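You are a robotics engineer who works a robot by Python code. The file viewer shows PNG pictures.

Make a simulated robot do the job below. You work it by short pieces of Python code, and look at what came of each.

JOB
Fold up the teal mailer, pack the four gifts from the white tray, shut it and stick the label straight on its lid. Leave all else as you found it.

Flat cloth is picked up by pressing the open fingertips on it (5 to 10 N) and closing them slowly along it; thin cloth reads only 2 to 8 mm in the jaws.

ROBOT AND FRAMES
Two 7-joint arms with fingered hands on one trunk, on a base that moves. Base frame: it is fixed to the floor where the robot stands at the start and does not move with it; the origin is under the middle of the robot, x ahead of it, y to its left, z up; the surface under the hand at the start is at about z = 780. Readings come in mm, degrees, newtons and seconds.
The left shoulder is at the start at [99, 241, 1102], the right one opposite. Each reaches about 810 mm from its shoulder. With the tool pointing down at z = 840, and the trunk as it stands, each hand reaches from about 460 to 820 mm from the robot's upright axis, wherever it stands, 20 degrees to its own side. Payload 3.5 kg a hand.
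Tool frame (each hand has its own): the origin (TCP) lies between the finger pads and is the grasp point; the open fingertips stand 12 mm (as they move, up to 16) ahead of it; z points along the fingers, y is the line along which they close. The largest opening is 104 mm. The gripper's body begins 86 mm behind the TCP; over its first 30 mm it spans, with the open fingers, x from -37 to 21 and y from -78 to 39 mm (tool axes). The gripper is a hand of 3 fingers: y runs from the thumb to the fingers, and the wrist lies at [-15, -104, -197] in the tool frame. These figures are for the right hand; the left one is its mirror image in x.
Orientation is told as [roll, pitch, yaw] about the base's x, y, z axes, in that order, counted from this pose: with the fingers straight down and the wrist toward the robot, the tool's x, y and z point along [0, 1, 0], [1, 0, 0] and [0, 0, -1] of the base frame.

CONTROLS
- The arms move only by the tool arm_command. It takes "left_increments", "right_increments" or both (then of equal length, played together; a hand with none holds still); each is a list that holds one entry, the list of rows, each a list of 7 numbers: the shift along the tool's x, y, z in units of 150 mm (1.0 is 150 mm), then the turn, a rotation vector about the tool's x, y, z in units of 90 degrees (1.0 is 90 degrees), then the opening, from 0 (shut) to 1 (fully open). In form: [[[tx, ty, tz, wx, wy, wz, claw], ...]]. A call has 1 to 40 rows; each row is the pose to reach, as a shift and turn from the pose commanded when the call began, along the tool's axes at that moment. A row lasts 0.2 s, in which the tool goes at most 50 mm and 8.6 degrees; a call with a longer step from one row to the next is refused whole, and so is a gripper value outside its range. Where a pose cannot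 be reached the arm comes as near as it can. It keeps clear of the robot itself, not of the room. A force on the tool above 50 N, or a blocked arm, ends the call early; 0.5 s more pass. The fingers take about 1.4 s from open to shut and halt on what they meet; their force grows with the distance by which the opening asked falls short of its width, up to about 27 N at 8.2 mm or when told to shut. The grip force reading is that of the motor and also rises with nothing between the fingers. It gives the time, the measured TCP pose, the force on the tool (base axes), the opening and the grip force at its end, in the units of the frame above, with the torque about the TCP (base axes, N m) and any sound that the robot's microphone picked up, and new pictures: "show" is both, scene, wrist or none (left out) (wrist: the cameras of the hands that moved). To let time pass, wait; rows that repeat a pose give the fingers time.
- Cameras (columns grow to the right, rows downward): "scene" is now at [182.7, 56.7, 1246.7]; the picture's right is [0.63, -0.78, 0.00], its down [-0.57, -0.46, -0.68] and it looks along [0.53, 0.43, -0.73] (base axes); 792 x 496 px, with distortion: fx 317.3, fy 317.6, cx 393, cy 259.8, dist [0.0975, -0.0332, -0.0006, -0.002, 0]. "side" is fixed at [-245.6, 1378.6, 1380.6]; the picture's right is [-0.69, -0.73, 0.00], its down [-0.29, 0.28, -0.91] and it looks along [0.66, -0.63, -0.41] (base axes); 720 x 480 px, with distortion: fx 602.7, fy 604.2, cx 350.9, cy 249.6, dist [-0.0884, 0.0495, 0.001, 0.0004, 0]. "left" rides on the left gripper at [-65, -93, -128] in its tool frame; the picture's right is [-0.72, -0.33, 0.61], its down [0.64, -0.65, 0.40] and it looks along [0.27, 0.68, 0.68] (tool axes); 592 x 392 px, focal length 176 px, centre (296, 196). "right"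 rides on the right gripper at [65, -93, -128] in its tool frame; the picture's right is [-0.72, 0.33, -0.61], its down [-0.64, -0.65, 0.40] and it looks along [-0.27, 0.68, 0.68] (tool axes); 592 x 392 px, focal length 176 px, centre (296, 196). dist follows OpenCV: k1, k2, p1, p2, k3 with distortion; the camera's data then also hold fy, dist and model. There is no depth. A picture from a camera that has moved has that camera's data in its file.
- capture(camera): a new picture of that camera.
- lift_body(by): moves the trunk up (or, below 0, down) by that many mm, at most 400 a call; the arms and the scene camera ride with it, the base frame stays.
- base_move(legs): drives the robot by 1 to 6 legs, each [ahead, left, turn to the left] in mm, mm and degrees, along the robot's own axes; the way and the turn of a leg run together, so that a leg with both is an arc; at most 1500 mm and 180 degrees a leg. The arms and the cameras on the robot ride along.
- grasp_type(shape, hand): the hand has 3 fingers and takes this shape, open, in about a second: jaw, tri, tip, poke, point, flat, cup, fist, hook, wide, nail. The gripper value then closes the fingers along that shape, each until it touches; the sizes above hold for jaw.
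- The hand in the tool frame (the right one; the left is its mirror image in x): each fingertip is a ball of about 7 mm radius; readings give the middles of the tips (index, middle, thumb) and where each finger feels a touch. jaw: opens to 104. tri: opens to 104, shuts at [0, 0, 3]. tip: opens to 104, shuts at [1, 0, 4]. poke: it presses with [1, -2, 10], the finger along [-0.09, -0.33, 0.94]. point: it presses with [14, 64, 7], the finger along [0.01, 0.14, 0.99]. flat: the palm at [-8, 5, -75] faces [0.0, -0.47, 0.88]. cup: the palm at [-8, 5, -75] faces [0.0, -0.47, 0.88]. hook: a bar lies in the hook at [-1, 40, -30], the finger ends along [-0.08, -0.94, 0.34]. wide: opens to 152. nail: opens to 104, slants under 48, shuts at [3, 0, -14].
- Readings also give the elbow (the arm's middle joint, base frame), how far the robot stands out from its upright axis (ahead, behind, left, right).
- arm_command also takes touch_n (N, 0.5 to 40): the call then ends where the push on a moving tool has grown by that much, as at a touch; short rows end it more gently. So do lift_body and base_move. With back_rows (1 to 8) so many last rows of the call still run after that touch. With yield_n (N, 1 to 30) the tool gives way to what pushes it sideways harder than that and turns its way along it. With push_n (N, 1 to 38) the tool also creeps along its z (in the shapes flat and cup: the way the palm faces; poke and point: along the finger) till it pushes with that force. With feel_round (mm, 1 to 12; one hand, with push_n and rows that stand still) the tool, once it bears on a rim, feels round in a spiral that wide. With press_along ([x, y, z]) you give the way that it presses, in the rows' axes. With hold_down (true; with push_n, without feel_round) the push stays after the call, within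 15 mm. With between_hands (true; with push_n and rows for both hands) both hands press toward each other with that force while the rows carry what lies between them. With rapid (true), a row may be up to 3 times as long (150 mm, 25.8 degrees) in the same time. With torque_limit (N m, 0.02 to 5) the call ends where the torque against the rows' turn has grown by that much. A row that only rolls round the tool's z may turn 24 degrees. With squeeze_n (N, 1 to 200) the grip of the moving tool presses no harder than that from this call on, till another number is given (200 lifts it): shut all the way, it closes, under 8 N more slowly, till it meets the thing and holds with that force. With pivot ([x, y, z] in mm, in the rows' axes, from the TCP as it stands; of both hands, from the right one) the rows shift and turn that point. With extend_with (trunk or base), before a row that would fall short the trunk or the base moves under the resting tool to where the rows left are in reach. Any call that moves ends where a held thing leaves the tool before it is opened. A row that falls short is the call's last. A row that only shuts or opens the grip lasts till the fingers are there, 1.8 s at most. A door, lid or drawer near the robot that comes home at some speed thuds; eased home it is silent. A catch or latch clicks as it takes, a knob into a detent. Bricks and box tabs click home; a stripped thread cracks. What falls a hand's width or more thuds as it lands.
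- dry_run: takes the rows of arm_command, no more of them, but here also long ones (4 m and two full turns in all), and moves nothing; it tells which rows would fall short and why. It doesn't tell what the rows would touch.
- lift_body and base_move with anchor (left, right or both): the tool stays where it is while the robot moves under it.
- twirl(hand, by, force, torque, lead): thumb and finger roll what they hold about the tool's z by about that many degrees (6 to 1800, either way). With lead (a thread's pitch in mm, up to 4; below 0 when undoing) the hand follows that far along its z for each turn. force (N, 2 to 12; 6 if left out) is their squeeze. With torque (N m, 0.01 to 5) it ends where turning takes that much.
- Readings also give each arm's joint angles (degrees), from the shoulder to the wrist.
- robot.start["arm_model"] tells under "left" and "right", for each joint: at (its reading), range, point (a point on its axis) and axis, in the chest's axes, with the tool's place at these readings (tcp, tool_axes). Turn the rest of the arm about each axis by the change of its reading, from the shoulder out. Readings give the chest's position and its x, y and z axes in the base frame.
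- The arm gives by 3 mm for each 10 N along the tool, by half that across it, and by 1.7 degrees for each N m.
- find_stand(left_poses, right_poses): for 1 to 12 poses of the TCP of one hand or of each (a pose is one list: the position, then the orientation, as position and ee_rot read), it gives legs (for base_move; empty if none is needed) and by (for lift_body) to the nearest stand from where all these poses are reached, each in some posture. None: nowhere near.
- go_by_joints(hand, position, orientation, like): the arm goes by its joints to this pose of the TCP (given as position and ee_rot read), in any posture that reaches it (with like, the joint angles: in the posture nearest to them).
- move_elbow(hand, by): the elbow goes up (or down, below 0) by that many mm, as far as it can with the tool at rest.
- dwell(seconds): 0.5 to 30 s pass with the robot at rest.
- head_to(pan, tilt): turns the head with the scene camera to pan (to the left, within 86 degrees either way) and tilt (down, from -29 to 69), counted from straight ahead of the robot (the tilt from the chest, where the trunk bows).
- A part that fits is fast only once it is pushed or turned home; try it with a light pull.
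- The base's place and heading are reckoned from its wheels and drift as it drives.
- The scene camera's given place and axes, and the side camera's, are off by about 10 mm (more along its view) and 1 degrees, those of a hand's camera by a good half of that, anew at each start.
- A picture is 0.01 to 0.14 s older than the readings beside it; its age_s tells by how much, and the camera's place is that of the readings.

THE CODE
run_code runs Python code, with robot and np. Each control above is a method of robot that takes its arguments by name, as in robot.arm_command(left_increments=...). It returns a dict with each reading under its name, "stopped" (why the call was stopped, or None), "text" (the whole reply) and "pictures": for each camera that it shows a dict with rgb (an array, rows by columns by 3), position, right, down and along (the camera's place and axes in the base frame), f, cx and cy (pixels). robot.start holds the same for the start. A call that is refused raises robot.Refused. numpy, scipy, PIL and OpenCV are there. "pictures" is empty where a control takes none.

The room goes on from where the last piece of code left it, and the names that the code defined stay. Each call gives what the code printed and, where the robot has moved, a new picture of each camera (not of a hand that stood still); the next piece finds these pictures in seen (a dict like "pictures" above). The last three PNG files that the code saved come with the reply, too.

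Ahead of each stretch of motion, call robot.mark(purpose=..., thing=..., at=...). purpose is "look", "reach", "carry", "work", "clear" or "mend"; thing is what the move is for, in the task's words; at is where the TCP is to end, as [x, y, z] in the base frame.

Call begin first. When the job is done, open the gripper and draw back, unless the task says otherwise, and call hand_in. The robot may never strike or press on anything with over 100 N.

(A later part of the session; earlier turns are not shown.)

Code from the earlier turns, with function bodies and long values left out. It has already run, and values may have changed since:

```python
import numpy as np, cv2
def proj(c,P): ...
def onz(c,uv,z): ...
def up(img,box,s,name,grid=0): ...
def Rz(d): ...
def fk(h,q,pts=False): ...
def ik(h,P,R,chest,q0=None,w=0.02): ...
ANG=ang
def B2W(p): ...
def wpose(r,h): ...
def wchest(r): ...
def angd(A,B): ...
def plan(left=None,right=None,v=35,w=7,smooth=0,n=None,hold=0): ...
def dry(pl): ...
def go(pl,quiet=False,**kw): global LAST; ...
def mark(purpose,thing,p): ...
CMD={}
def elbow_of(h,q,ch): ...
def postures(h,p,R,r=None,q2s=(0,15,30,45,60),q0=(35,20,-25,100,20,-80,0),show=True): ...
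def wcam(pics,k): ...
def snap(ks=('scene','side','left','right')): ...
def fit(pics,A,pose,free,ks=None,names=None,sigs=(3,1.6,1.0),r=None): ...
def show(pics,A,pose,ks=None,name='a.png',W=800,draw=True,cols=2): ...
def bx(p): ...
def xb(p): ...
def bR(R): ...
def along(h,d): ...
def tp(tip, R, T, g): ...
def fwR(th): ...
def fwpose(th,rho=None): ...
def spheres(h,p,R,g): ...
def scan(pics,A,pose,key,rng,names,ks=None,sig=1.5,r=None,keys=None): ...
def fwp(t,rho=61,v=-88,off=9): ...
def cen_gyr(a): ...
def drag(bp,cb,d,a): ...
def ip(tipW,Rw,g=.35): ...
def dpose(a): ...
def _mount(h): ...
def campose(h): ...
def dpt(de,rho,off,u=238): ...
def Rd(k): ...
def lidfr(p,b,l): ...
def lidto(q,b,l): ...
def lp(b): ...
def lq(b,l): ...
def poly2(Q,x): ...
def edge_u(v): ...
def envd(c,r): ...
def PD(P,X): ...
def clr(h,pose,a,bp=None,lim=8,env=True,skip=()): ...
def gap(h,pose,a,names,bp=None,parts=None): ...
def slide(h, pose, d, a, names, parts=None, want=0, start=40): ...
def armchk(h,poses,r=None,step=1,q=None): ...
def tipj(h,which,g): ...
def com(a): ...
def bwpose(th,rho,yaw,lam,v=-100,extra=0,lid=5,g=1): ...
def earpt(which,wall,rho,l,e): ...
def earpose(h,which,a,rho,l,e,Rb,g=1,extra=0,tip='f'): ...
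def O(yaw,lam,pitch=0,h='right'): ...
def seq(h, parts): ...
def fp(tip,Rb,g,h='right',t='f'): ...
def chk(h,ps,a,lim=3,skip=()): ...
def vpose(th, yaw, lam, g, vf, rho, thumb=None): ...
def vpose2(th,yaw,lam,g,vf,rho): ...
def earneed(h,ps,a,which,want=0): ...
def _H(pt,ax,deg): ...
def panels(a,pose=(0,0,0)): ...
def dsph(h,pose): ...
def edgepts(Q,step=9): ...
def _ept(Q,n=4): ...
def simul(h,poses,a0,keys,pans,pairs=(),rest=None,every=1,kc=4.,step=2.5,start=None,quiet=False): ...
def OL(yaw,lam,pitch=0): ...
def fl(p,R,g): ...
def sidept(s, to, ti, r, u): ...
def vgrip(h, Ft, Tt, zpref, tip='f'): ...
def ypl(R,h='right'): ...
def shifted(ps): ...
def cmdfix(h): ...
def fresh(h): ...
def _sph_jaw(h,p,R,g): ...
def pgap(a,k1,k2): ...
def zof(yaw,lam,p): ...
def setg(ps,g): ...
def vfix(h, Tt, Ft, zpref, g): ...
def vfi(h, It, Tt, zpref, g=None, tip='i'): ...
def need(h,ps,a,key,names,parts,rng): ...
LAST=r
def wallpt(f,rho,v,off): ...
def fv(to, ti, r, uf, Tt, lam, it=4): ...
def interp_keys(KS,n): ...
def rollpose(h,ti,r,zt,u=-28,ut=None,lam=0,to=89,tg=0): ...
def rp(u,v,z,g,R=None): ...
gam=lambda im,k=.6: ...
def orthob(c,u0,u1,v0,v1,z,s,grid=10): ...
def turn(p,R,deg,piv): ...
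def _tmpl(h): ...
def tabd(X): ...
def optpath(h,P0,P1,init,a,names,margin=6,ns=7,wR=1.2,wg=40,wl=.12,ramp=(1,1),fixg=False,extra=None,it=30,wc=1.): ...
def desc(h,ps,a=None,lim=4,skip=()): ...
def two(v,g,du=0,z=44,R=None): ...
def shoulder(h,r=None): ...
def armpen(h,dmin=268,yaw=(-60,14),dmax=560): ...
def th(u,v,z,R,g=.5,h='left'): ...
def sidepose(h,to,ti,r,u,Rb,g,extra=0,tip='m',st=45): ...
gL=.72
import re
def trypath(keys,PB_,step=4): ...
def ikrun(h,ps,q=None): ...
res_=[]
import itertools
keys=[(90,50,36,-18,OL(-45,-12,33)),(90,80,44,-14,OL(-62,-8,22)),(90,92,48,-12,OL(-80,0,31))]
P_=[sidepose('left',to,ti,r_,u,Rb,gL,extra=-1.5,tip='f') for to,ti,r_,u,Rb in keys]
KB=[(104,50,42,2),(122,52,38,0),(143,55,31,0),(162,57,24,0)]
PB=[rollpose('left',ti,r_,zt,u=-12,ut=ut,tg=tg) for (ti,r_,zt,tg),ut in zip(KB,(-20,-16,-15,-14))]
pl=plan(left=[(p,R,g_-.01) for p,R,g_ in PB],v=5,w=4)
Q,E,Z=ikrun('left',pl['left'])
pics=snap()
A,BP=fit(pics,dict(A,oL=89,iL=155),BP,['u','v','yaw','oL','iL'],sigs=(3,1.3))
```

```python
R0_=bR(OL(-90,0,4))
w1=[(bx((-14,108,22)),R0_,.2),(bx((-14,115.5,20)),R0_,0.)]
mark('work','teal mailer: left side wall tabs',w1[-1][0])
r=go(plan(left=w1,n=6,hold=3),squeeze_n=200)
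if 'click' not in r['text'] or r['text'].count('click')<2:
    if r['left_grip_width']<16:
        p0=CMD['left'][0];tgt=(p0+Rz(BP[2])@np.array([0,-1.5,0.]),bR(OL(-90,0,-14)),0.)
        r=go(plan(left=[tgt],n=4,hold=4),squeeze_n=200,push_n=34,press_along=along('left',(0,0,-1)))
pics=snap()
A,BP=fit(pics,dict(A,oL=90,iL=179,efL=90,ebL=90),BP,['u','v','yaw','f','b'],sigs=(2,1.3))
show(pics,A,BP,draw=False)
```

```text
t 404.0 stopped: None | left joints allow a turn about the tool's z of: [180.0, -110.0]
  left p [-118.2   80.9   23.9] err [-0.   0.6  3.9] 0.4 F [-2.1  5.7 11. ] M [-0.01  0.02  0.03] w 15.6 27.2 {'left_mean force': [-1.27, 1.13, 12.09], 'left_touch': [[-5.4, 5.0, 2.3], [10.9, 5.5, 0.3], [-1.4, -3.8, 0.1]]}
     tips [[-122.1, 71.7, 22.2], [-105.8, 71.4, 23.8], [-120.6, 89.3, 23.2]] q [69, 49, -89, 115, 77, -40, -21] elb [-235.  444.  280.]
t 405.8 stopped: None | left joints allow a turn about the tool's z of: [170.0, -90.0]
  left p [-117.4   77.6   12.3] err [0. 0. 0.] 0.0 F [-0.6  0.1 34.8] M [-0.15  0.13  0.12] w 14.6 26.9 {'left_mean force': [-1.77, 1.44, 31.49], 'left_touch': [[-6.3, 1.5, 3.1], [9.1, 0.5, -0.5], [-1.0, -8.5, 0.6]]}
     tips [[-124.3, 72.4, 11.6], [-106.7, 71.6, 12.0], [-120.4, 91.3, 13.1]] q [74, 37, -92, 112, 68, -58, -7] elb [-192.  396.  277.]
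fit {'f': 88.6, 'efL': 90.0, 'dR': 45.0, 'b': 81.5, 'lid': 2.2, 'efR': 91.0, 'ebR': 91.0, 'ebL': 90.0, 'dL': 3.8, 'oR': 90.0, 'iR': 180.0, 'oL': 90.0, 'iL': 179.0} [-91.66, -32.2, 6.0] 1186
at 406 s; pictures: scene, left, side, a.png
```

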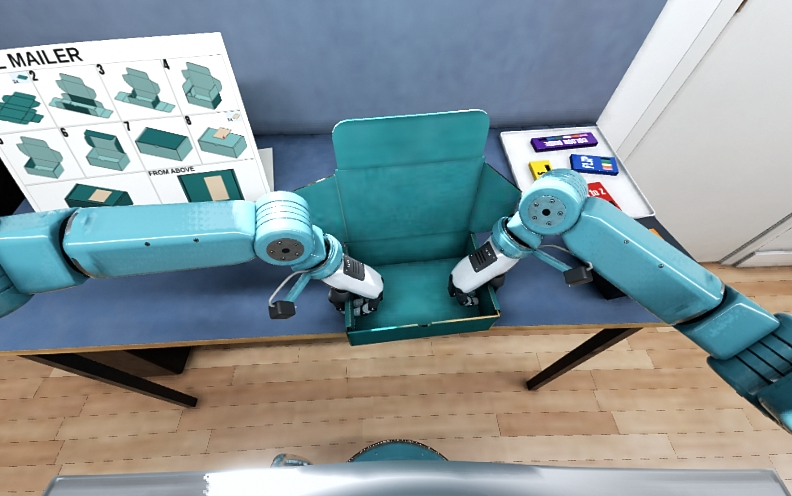

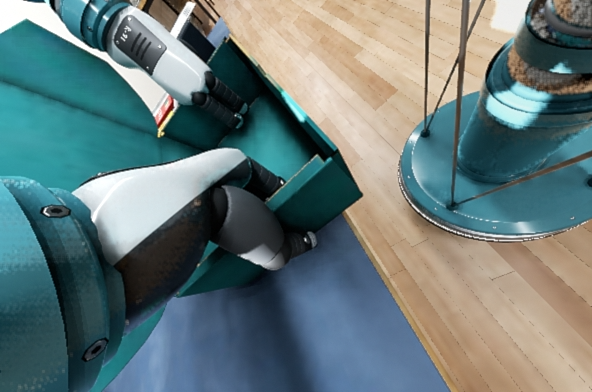

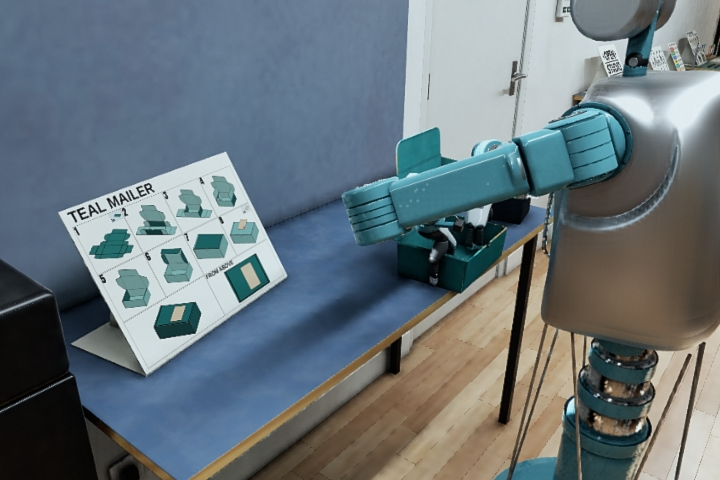

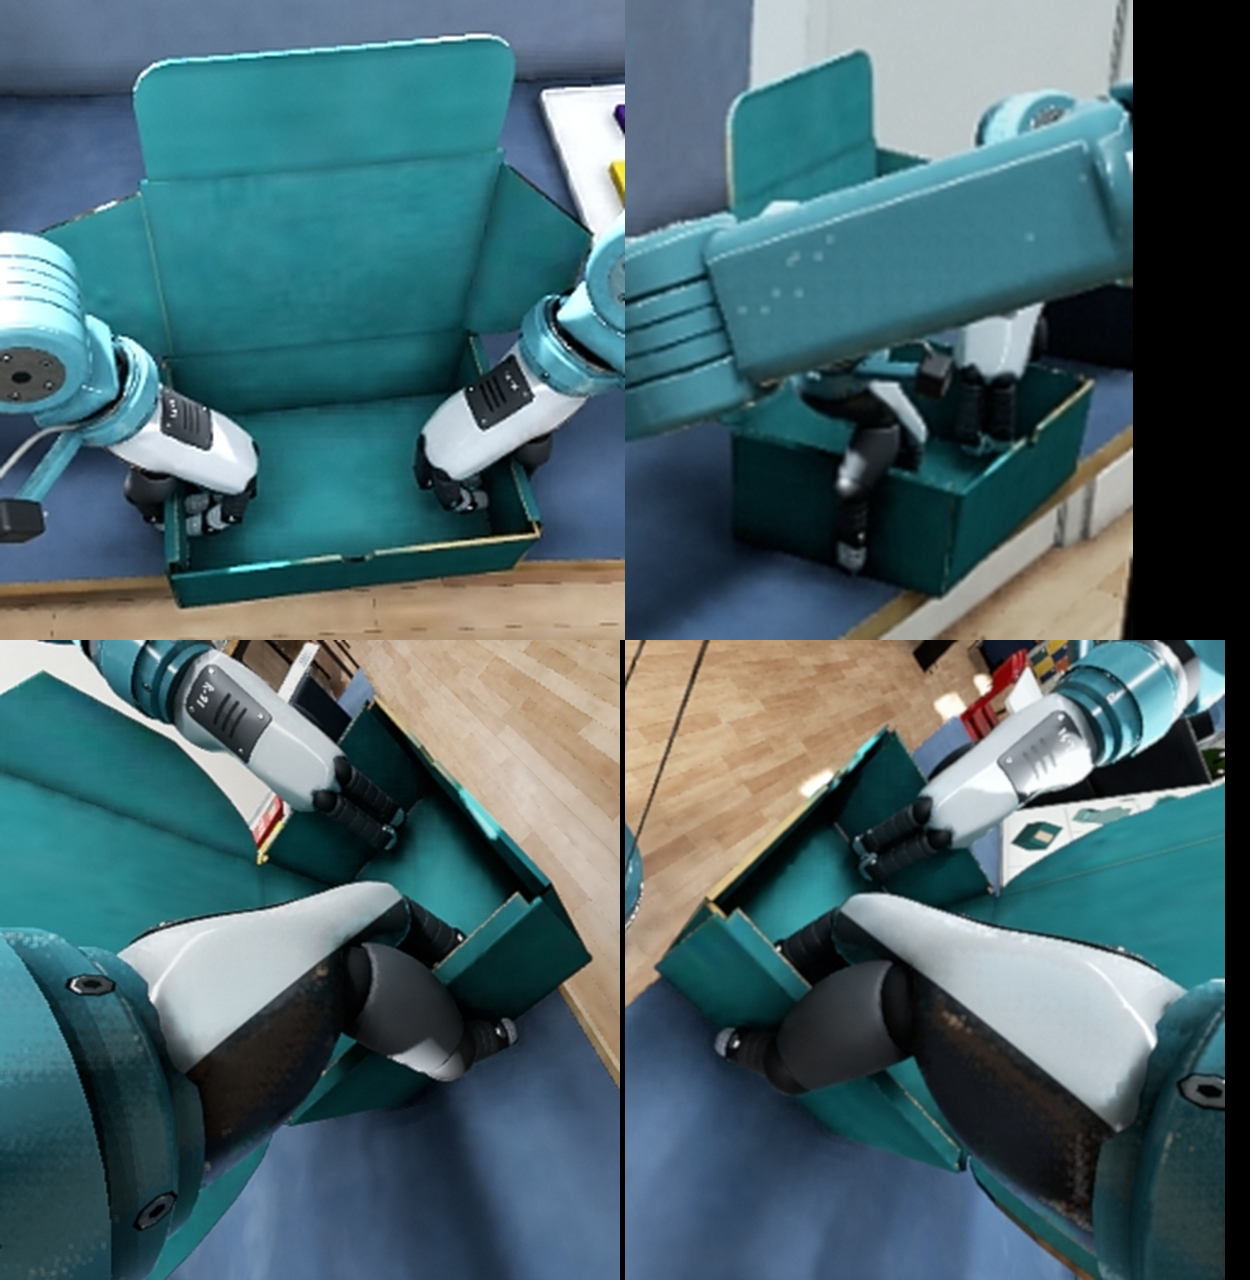

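```python
pc=cmdfix('left');pm,Rm=wpose(LAST,'left');print(np.round(xb(pm),1),np.round(pc-pm,1))
CMD['left']=(pc,CMD['left'][1],0.)
tgt=(pm+Rz(BP[2])@np.array([0,5,2.5]),bR(OL(-90,0,12)),0.)
mid=(pm+Rz(BP[2])@np.array([0,1,0.]),bR(OL(-90,0,-8)),0.)
mark('work','teal mailer: left side wall tabs',tgt[0])
r=go({'left':seq('left',[([mid],8,4,0,0),([tgt],8,6,0,1)])})
print(r['left_fingertips'])
pics=snap()
c=wcam(pics,'right');uv=proj(c,bx((-40,110,5)));x,y=uv.astype(int);up(gam(c['rgb']),(x-45,y-45,x+55,y+45),8,'c.png',grid=10)
```

```text
cmd left [[-117.6, 82.8, -5.1], [-118.2, 82.9, -5.5], [-117.6, 81.7, -4.6]] was [-117.4   77.6   12.3]
[-14.1 111.9  12.3] [ -0.4   4.9 -17.4]
t 407.8 stopped: None | left joints allow a turn about the tool's z of: [190.0, -120.0]
  left p [-118.9   80.9   15.5] err [-0.9 -1.6  0.7] 1.3 F [ 1.3 -3.6 -0.3] M [0.09 0.06 0.01] w 9.4 26.6 {'left_touch': [[-5.7, 5.4, 2.2], [10.6, 5.2, 1.0], [-0.2, -5.8, 1.9]]}
     tips [[-123.3, 71.0, 13.8], [-107.0, 71.6, 15.4], [-119.8, 89.9, 13.6]] q [64, 51, -87, 113, 85, -33, -34] elb [-251.  455.  265.]
[[-5.5, 8.9, 3.5], [10.8, 10.4, 2.0], [0.1, -9.2, 0.2]]
at 408 s; pictures: scene, left, side, c.png
```

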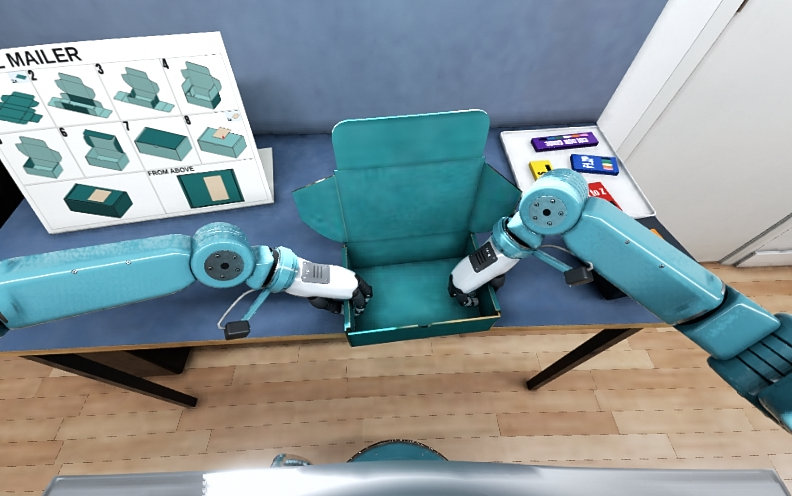

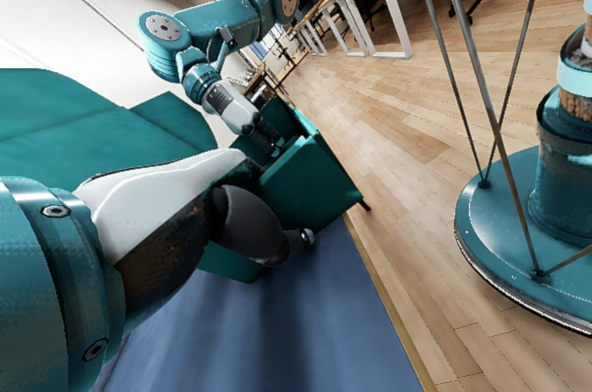

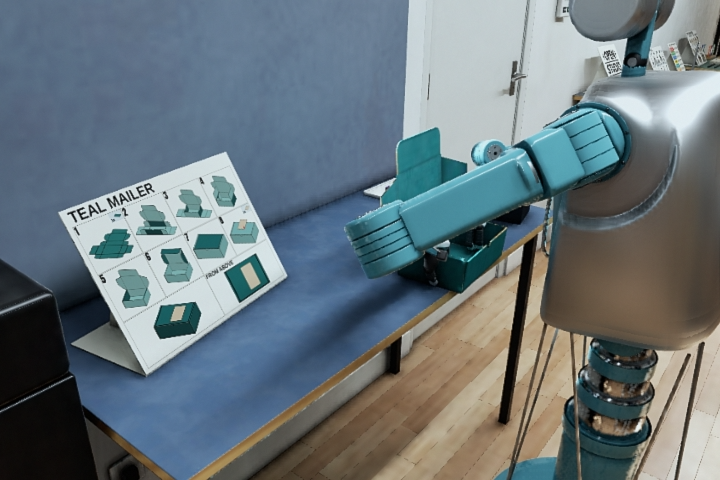

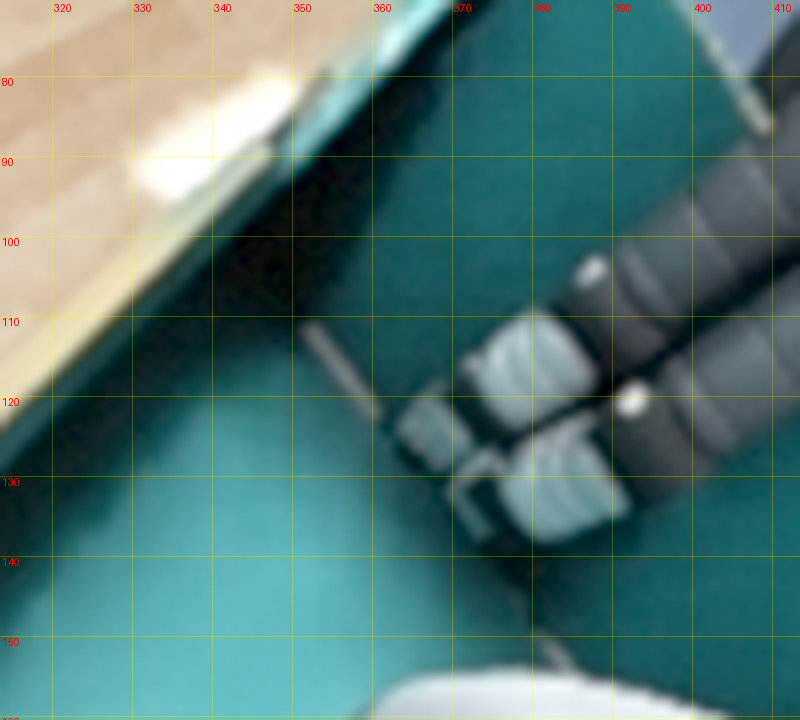

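```python
p0=CMD['left'][0];tgt=(p0+Rz(BP[2])@np.array([0,-4.,0.]),bR(OL(-90,0,-16)),0.)
mark('work','teal mailer: left side wall tabs',tgt[0]-[0,0,3])
r=go(plan(left=[tgt],n=6,hold=3),squeeze_n=200,push_n=34,press_along=along('left',(0,0,-1)))
print(r['left_fingertips'])
pics=snap()
c=wcam(pics,'right');uv=proj(c,bx((-40,110,5)));x,y=uv.astype(int);up(gam(c['rgb']),(x-45,y-45,x+55,y+45),8,'c.png',grid=10)
```

```text
t 409.8 stopped: None | left joints allow a turn about the tool's z of: [170.0, -90.0] / heard: click, click
  left p [-118.5   75.7   10.8] err [0. 0. 0.] 0.0 F [-3.2  5.5 43. ] M [-1.26  0.41 -0.05] w 10.6 27.0 {'left_mean force': [-3.25, 5.35, 42.42], 'left_touch': [[-7.1, 0.2, 4.0], [10.2, 4.0, 3.7], [-7.2, -24.1, -62.2]]}
     tips [[-122.7, 71.4, 9.4], [-107.1, 71.9, 9.8], [-119.2, 89.3, 12.4]] q [73, 36, -91, 111, 68, -60, -8] elb [-189.  394.  277.]
[[-4.6, 4.1, 0.5], [11.0, 5.0, -0.3], [0.7, -13.6, 1.7]]
at 410 s; pictures: scene, left, side, c.png
```

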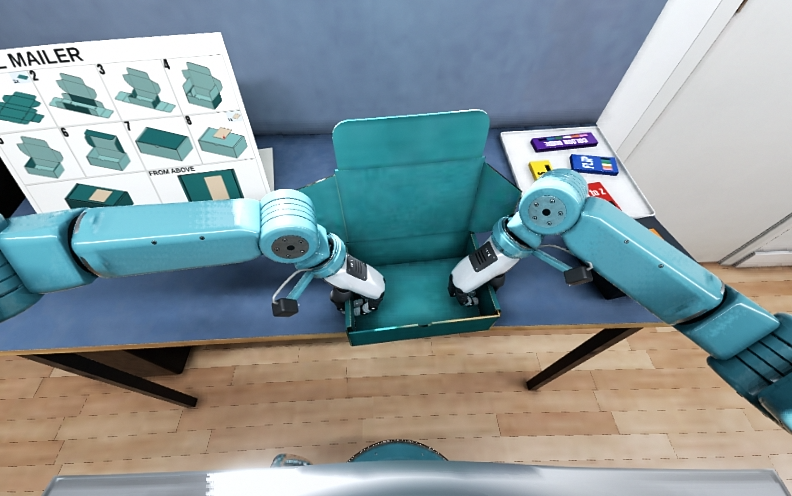

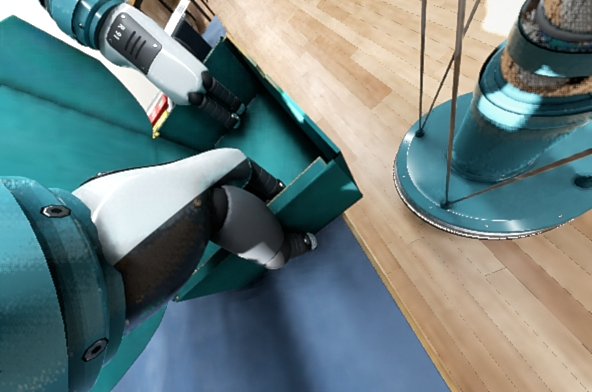

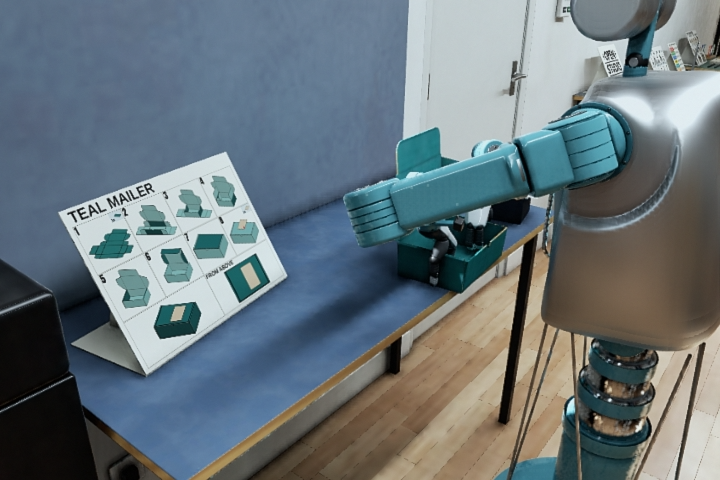

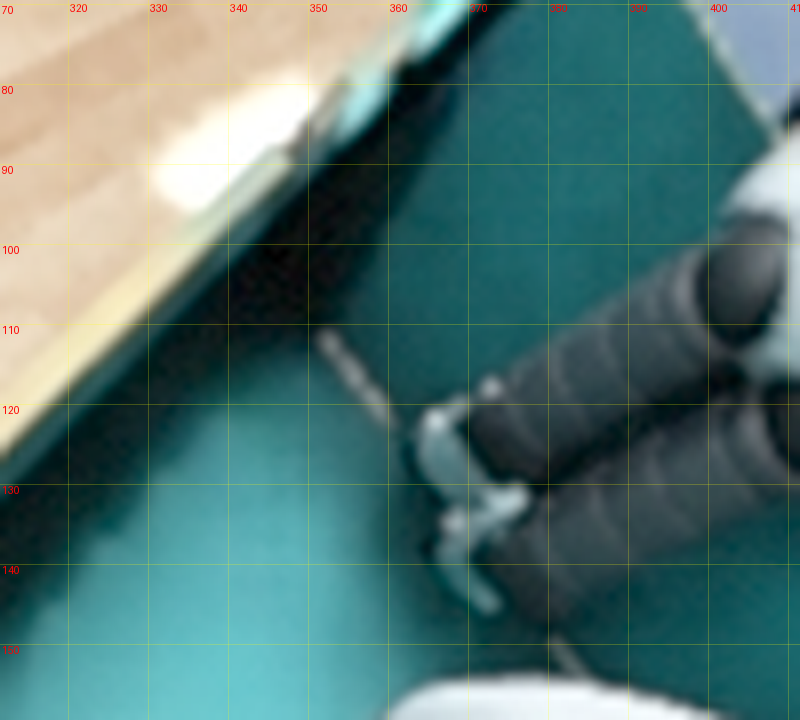

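```python
T=[50.,-100.,0.]
def moved(h,t,dz):
    pm,Rm=M0[h];b=[BP[i]*(1-t)+T[i]*t for i in range(3)]
    return (Rz(b[2])@xb(pm)+np.array([b[0],b[1],dz]),Rz(b[2]-BP[2])@Rm,0.)
M0={}
for h in('left','right'):
    pc=cmdfix(h);M0[h]=wpose(LAST,h);print(h,np.round(pc-M0[h][0],1),np.round(xb(M0[h][0]),1),ypl(M0[h][1],h));CMD[h]=(pc,CMD[h][1],0.)
# take the relaxed pitch of the left hand a little back so that its thumb base comes off the wall
M0['left']=(M0['left'][0]+Rz(BP[2])@np.array([0,2,0.]),M0['left'][1])
pl={}
for h,dz in(('left',2.),('right',1.)):
    a_=plan(**{h:[moved(h,0,dz)]},n=3)[h];c_=CMD[h];CMD[h]=a_[-1];b_=plan(**{h:[moved(h,1,dz)]},n=10)[h];CMD[h]=c_;pl[h]=a_+b_
    Q,E,Z=ikrun(h,pl[h]);print(h,np.round(Q[-1]),E.max())
_=dry(pl)
BPs=list(BP);BP=T;print(clr('right',pl['right'][-1],A,lim=0,skip=('oR','iR','efR','ebR','base')),clr('left',pl['left'][-1],A,lim=0,skip=('oL','iL','efL','ebL','base')));BP=BPs
```

```text
cmd left [[-119.3, 81.9, -6.4], [-118.8, 81.7, -6.8], [-119.9, 81.8, -6.4]] was [-118.5   75.7   10.8]
left [ -0.8   6.1 -17.3] [-15.4 110.1  10.8] (-90, -14, 0)
cmd right [[-99.9, -147.4, 1.1], [-100.3, -147.6, 0.2], [-100.5, -147.3, -0.7]] was [-101.2 -147.2    0.8]
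right [ -3.2  -2.3 -12.3] [ -17.1 -111.8   12.5] (95, -13, 1)
left [ 78.   9. -84.  57.  88. -64. -46.] 0.003828613546681909
right [ 58.  27. -44.  69.  70. -87. -70.] 0.0017744711443161423
DRY 13 rows: every row is in reach
left fingertips at the last pose, as now bent (base frame): [[613.0, 390.0, 787.0], [629.0, 390.0, 787.0], [616.0, 408.0, 790.0]]
right fingertips at the last pose, as now bent (base frame): [[630.0, 176.0, 793.0], [647.0, 179.0, 793.0], [637.0, 158.0, 794.0]]
{} {}
at 410 s; pictures: scene, side
```

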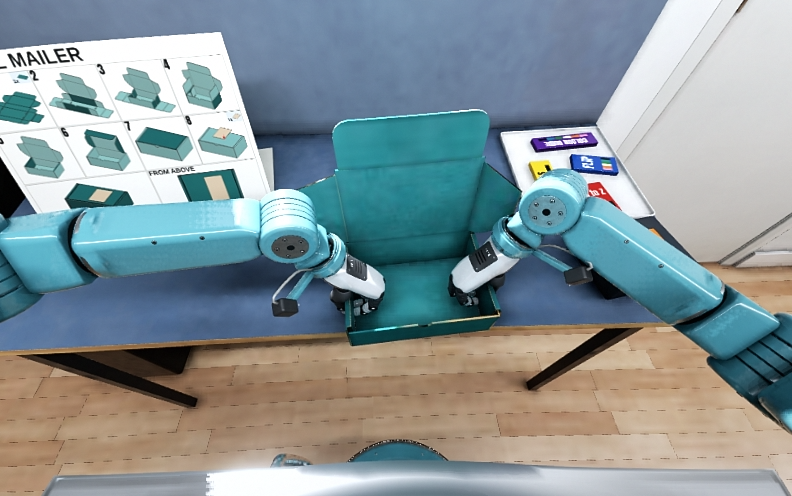

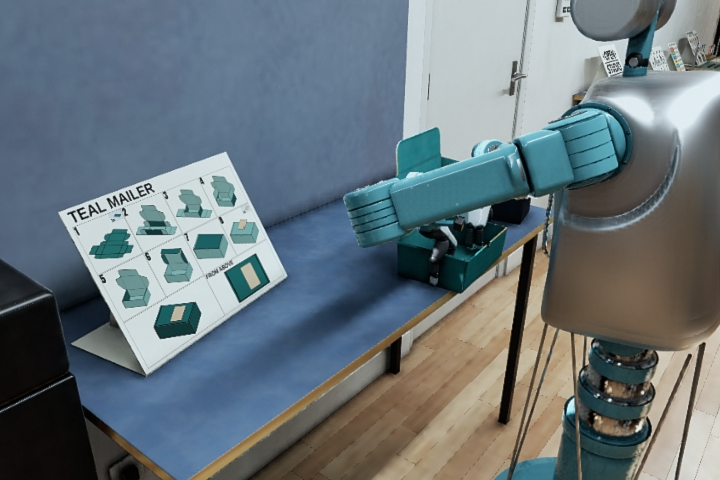

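```python
CMD['left']=(CMD['left'][0],tgt[1],0.);CMD['left']=(cmdfix('left'),tgt[1],0.)
pl={}
for h,dz in(('left',2.5),('right',1.)):
    a_=plan(**{h:[moved(h,0,dz)]},n=3)[h];c_=CMD[h];CMD[h]=a_[-1];b_=plan(**{h:[moved(h,1,dz)]},n=10)[h];CMD[h]=c_;pl[h]=a_+b_
rr=dry(pl)
zs=[B2W(np.array(eval(re.search(h+r' fingertips at the last pose[^:]*: (\[\[.*?\]\])',rr['text']).group(1))))[:,2].mean() for h in('left','right')];print(zs)
if 10.5<zs[0]<15.5:
    mark('carry','teal mailer',pl['right'][-1][0])
    r=go(pl,squeeze_n=10)
    pics=snap();A,BP=fit(pics,A,T,['u','v','yaw','f','b','lid'],sigs=(3,1.3));show(pics,A,BP)
```

```text
cmd left [[-119.3, 81.9, -6.2], [-118.8, 81.6, -6.7], [-119.9, 81.9, -6.9]] was [-119.3   81.8   -6.5]
DRY 13 rows: every row is in reach
left fingertips at the last pose, as now bent (base frame): [[613.0, 390.0, 790.0], [629.0, 391.0, 789.0], [616.0, 408.0, 793.0]]
right fingertips at the last pose, as now bent (base frame): [[630.0, 176.0, 793.0], [647.0, 179.0, 793.0], [637.0, 158.0, 794.0]]
[np.float64(10.86666666666671), np.float64(13.533333333333376)]
t 412.8 stopped: None | left joints allow a turn about the tool's z of: [20.0, -150.0] / right joints allow a turn about the tool's z of: [230.0, -50.0]
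  left p [35.3 13.1 14.7] err [0.7 1.  1.4] 0.7 F [-2.9  4.4  7.6] M [-0.45  0.11  0.  ] w 10.2 10.0 {'left_touch': [[-6.2, 4.0, 7.2], [11.0, 3.9, 5.6], [0.1, -8.9, 1.6]]}
     tips [[30.7, 8.2, 10.9], [47.1, 6.4, 11.1], [35.2, 26.5, 15.3]] q [78, 9, -83, 58, 87, -66, -45] elb [-145.  257.  279.]
  right p [  33.5 -213.4   16. ] err [ 0.6 -1.6  2.5] 0.7 F [-0.2 -3.2 -0.1] M [ 0.09  0.04 -0.02] w 10.6 10.2 {'right_touch': [[8.1, 5.1, 5.3], [-9.7, 3.3, 3.8], [1.0, -6.5, 0.9]]}
     tips [[28.0, -205.4, 12.6], [44.3, -203.4, 11.3], [33.3, -225.5, 15.7]] q [58, 27, -44, 70, 70, -88, -69] elb [-209. -365.  220.]
fit {'f': 86.1, 'efL': 90.0, 'dR': 45.0, 'b': 83.0, 'lid': 1.5, 'efR': 91.0, 'ebR': 91.0, 'ebL': 90.0, 'dL': 3.8, 'oR': 90.0, 'iR': 180.0, 'oL': 90.0, 'iL': 179.0} [50.87, -98.72, 0.71] 1219
at 413 s; pictures: scene, right, left, side, a.png
```

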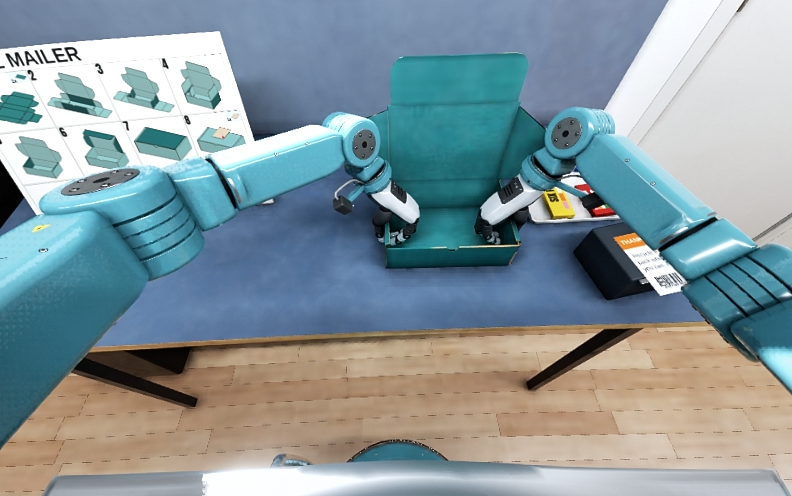

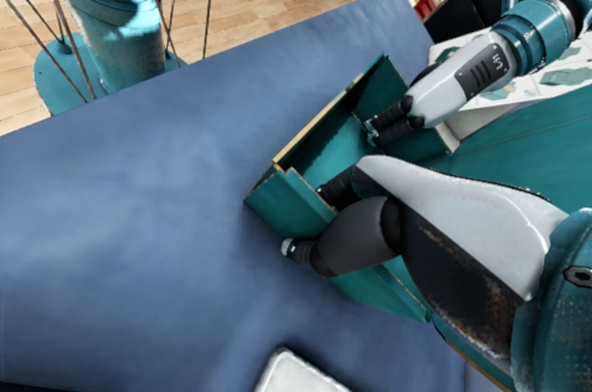

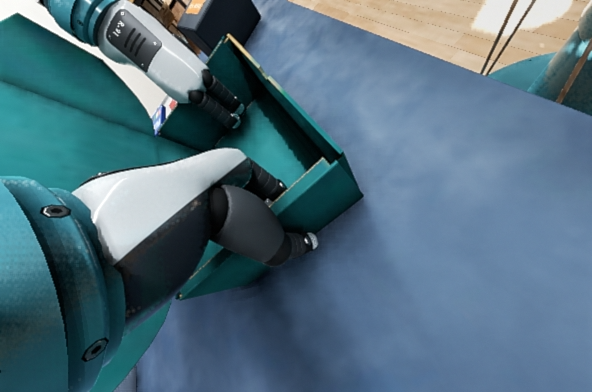

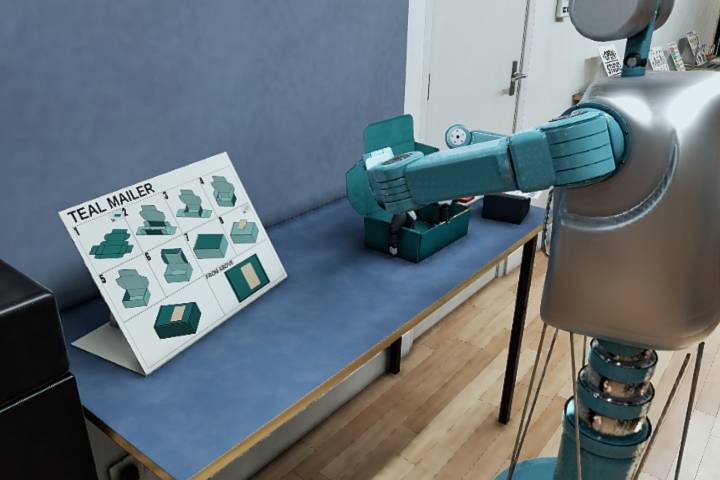

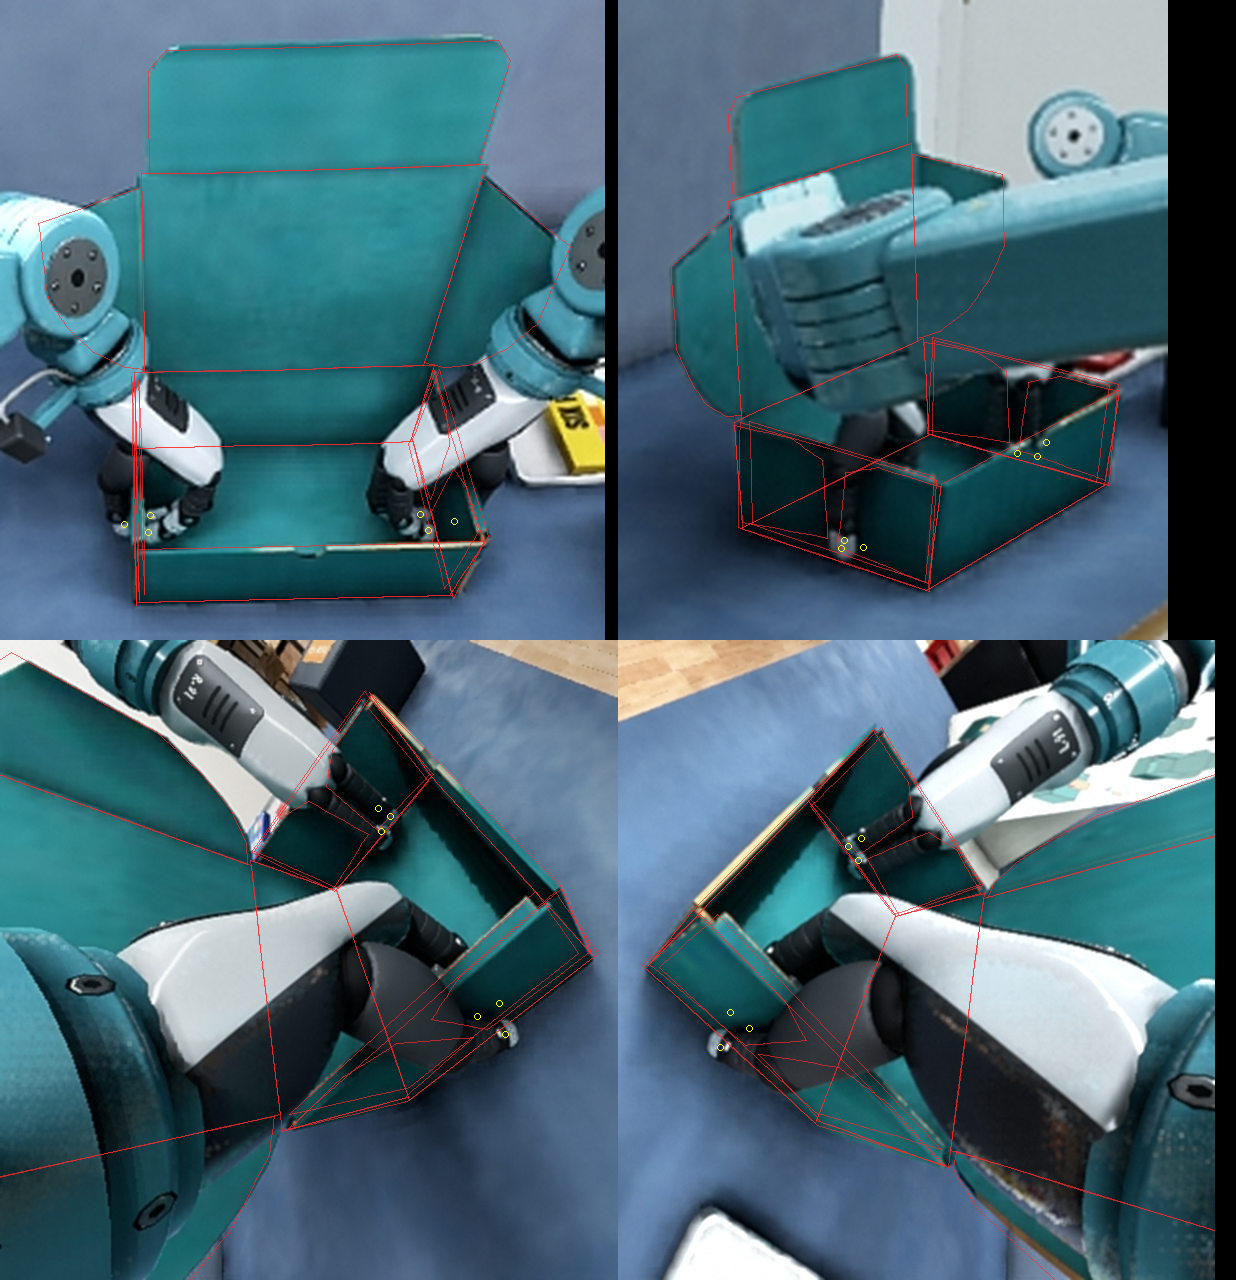

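```python
c=wcam(pics,'scene');print('legs',np.round(onz(c,[(530,387),(195,405)],-780)))
print('axis',np.round(B2W([LAST['robot x, y, heading'][0],LAST['robot x, y, heading'][1],780])),LAST['robot x, y, heading'],ANG)
def wp_(p,R,g): return (np.array(p,float),R,g)
pl={}
for h,s in(('left',1),('right',-1)):
    p,R,_=CMD[h];Of=(lambda y,l,pt:OL(-y,l,pt)) if h=='left' else O
    b=xb(p)
    w1=[(bx((b[0],s*113,b[2]+6)),bR(Of(90,0,-8)),.22),(bx((b[0],s*115,b[2]+22)),bR(Of(90,0,0)),.34)]
    w2=[(bx((b[0]-4,s*118,100)),bR(Of(84,0,8)),.4),(bx((b[0]-35,s*150,150)),bR(Of(60,-12,12)),.5)]
    w2+=[wp_((-110,290,175),OL(-5,-45,15),.72)] if h=='left' else [wp_((-50,-340,165),O(15,-15,22),.72)]
    a_=plan(**{h:w1},n=4)[h];c_=CMD[h];CMD[h]=a_[-1];b_=plan(**{h:w2},n=16,smooth=10)[h];CMD[h]=c_;pl[h]=a_+b_
    chk(h,pl[h][2:],A,lim=2)
    Q,E,Z=ikrun(h,pl[h]);print(h,np.round(Q[-1]),round(E.max(),1),round(Z[-1]),Q[:,3].max(),max(angd(x[1],y[1]) for x,y in zip(pl[h][:-1],pl[h][1:])),max(np.linalg.norm(x[0]-y[0]) for x,y in zip(pl[h][:-1],pl[h][1:])))
_=dry(pl)
```

```text
legs [[ -88. -518. -780.]
 [-128.  734. -780.]]
axis [-506.    1.    0.] [81.0, 326.8, 5.3] 5.976914043000148
left [  90.  103. -108.  127.  161.  -15.  -45.] 0.1 387 126.721008298091 6.392833381020621 30.97161698853154
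right [ -3.  47.  24. 123.  74. -58.  -3.] 0.0 190 123.10697787963015 5.5950942595624955 27.935833075605597
DRY 20 rows: every row is in reach
left fingertips at the last pose, as now bent (base frame): [[451.0, 648.0, 962.0], [456.0, 659.0, 952.0], [434.0, 650.0, 953.0]]
right fingertips at the last pose, as now bent (base frame): [[575.0, 46.0, 951.0], [582.0, 32.0, 947.0], [560.0, 36.0, 942.0]]
at 413 s; pictures: scene, side
```

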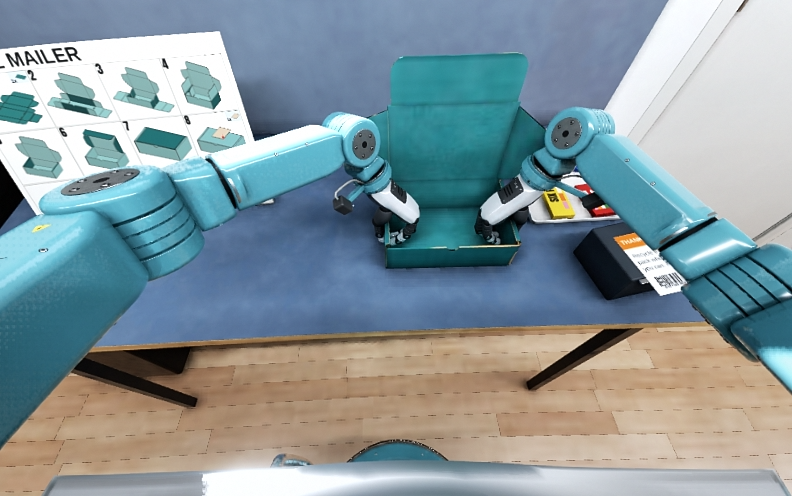

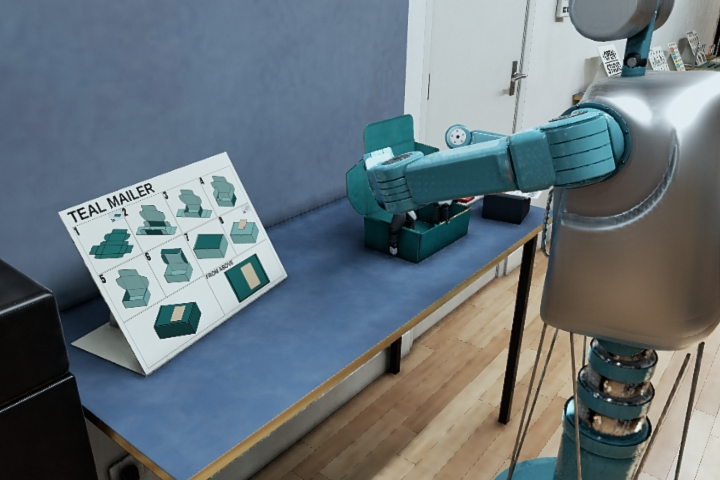

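```python
h='left';s=1;p,R,_=CMD[h];b=xb(p);Of=lambda y,l,pt:OL(-y,l,pt)
w1=[(bx((b[0],s*113,b[2]+6)),bR(Of(90,0,-8)),.22),(bx((b[0],s*115,b[2]+22)),bR(Of(90,0,0)),.34)]
w2=[(bx((b[0]-4,s*118,100)),bR(Of(84,0,6)),.4),(bx((b[0]-40,s*155,160)),bR(Of(62,0,0)),.72)]
a_=plan(**{h:w1},n=4)[h];c_=CMD[h];CMD[h]=a_[-1];b_=plan(**{h:w2},n=16,smooth=10)[h];CMD[h]=c_;pl[h]=a_+b_
Q,E,Z=ikrun(h,pl[h]);print(np.round(Q[-1]),Z[-1])
PARKL=wp_((-110,290,175),OL(-5,-45,15),.72)
qs=postures('left',PARKL[0],PARKL[1],q2s=(10,20,30),q0=(0,20,-10,120,50,-40,20))
ch=wchest(LAST)
for t in np.linspace(0,1,7):
    q=Q[-1]*(1-t)+qs[1]*t;P_,R_=fk('left',q);pose=(ch[0]+ch[1]@P_,ch[1]@R_,.72);print(np.round(pose[0]),ypl(pose[1],'left'),np.round(elbow_of('left',q,ch)),clr('left',pose,A,lim=25))
```

```text
[ 82.  37. -74. 106.  75. -62.   6.] 320.5432298093026
[  11   10   44  127   76 -100    2] err 0.0 elbow [-397.  312.   96.]
[  2  20  39 127  82 -86   5] err 0.0 elbow [-440.  360.  111.]
[ -6  30  35 127  88 -73   6] err 0.0 elbow [-472.  405.  138.]
[ -6.  56. 160.] (-62, 0, 0) [-179.  396.  321.] {}
[-30.  25. 193.] (-61, 9, -9) [-192.  387.  270.] {}
[-40.  30. 224.] (-56, 17, -19) [-219.  380.  221.] {}
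[-41.  67. 239.] (-46, 22, -29) [-258.  374.  177.] {}
[-45. 130. 233.] (-33, 24, -38) [-310.  370.  142.] {}
[-65. 207. 209.] (-19, 21, -44) [-371.  365.  119.] {}
[-110.  290.  175.] (-6, 15, -45) [-440.  360.  111.] {}
at 413 s; pictures: none, as the robot has not moved
```

```python
mark('clear','teal mailer',pl['right'][-1][0])
r=go(pl,squeeze_n=200)
pics=snap();A,BP=fit(pics,A,BP,['u','v','yaw','f','b','lid','oL','oR','iL','iR'],sigs=(2,1.2));show(pics,A,BP,draw=False)
```

```text
t 417.8 stopped: None | left joints allow a turn about the tool's z of: [160.0, -170.0] / right joints allow a turn about the tool's z of: [140.0, -190.0]
  left p [ -4.   52.3 156.7] err [ 2.  -3.3 -3.3] 1.1 F [-0.1 -0.6  0.1] M [0.02 0.01 0.01] w 73.8 0.0 
     tips [[12.5, 10.2, 151.5], [27.0, 18.3, 152.3], [-25.4, 91.6, 155.0]] q [85, 36, -78, 105, 76, -61, 7] elb [-173.  394.  329.]
  right p [ -50.1 -337.2  168.4] err [-0.1  2.8  3.4] 0.9 F [0.9 0.6 0.1] M [ 0.01  0.01 -0.03] w 72.9 0.1 
     tips [[-12.0, -319.9, 182.1], [-6.2, -335.8, 179.8], [-89.3, -347.5, 149.5]] q [-5, 51, 23, 124, 74, -56, 0] elb [-450. -482.  202.]
fit {'f': 87.1, 'efL': 90.0, 'dR': 45.0, 'b': 82.0, 'lid': 4.7, 'efR': 91.0, 'ebR': 91.0, 'ebL': 90.0, 'dL': 3.8, 'oR': 92.0, 'iR': 179.1, 'oL': 89.2, 'iL': 177.5} [46.69, -95.94, 0.58] 1670
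at 418 s; pictures: scene, right, left, side, a.png
```

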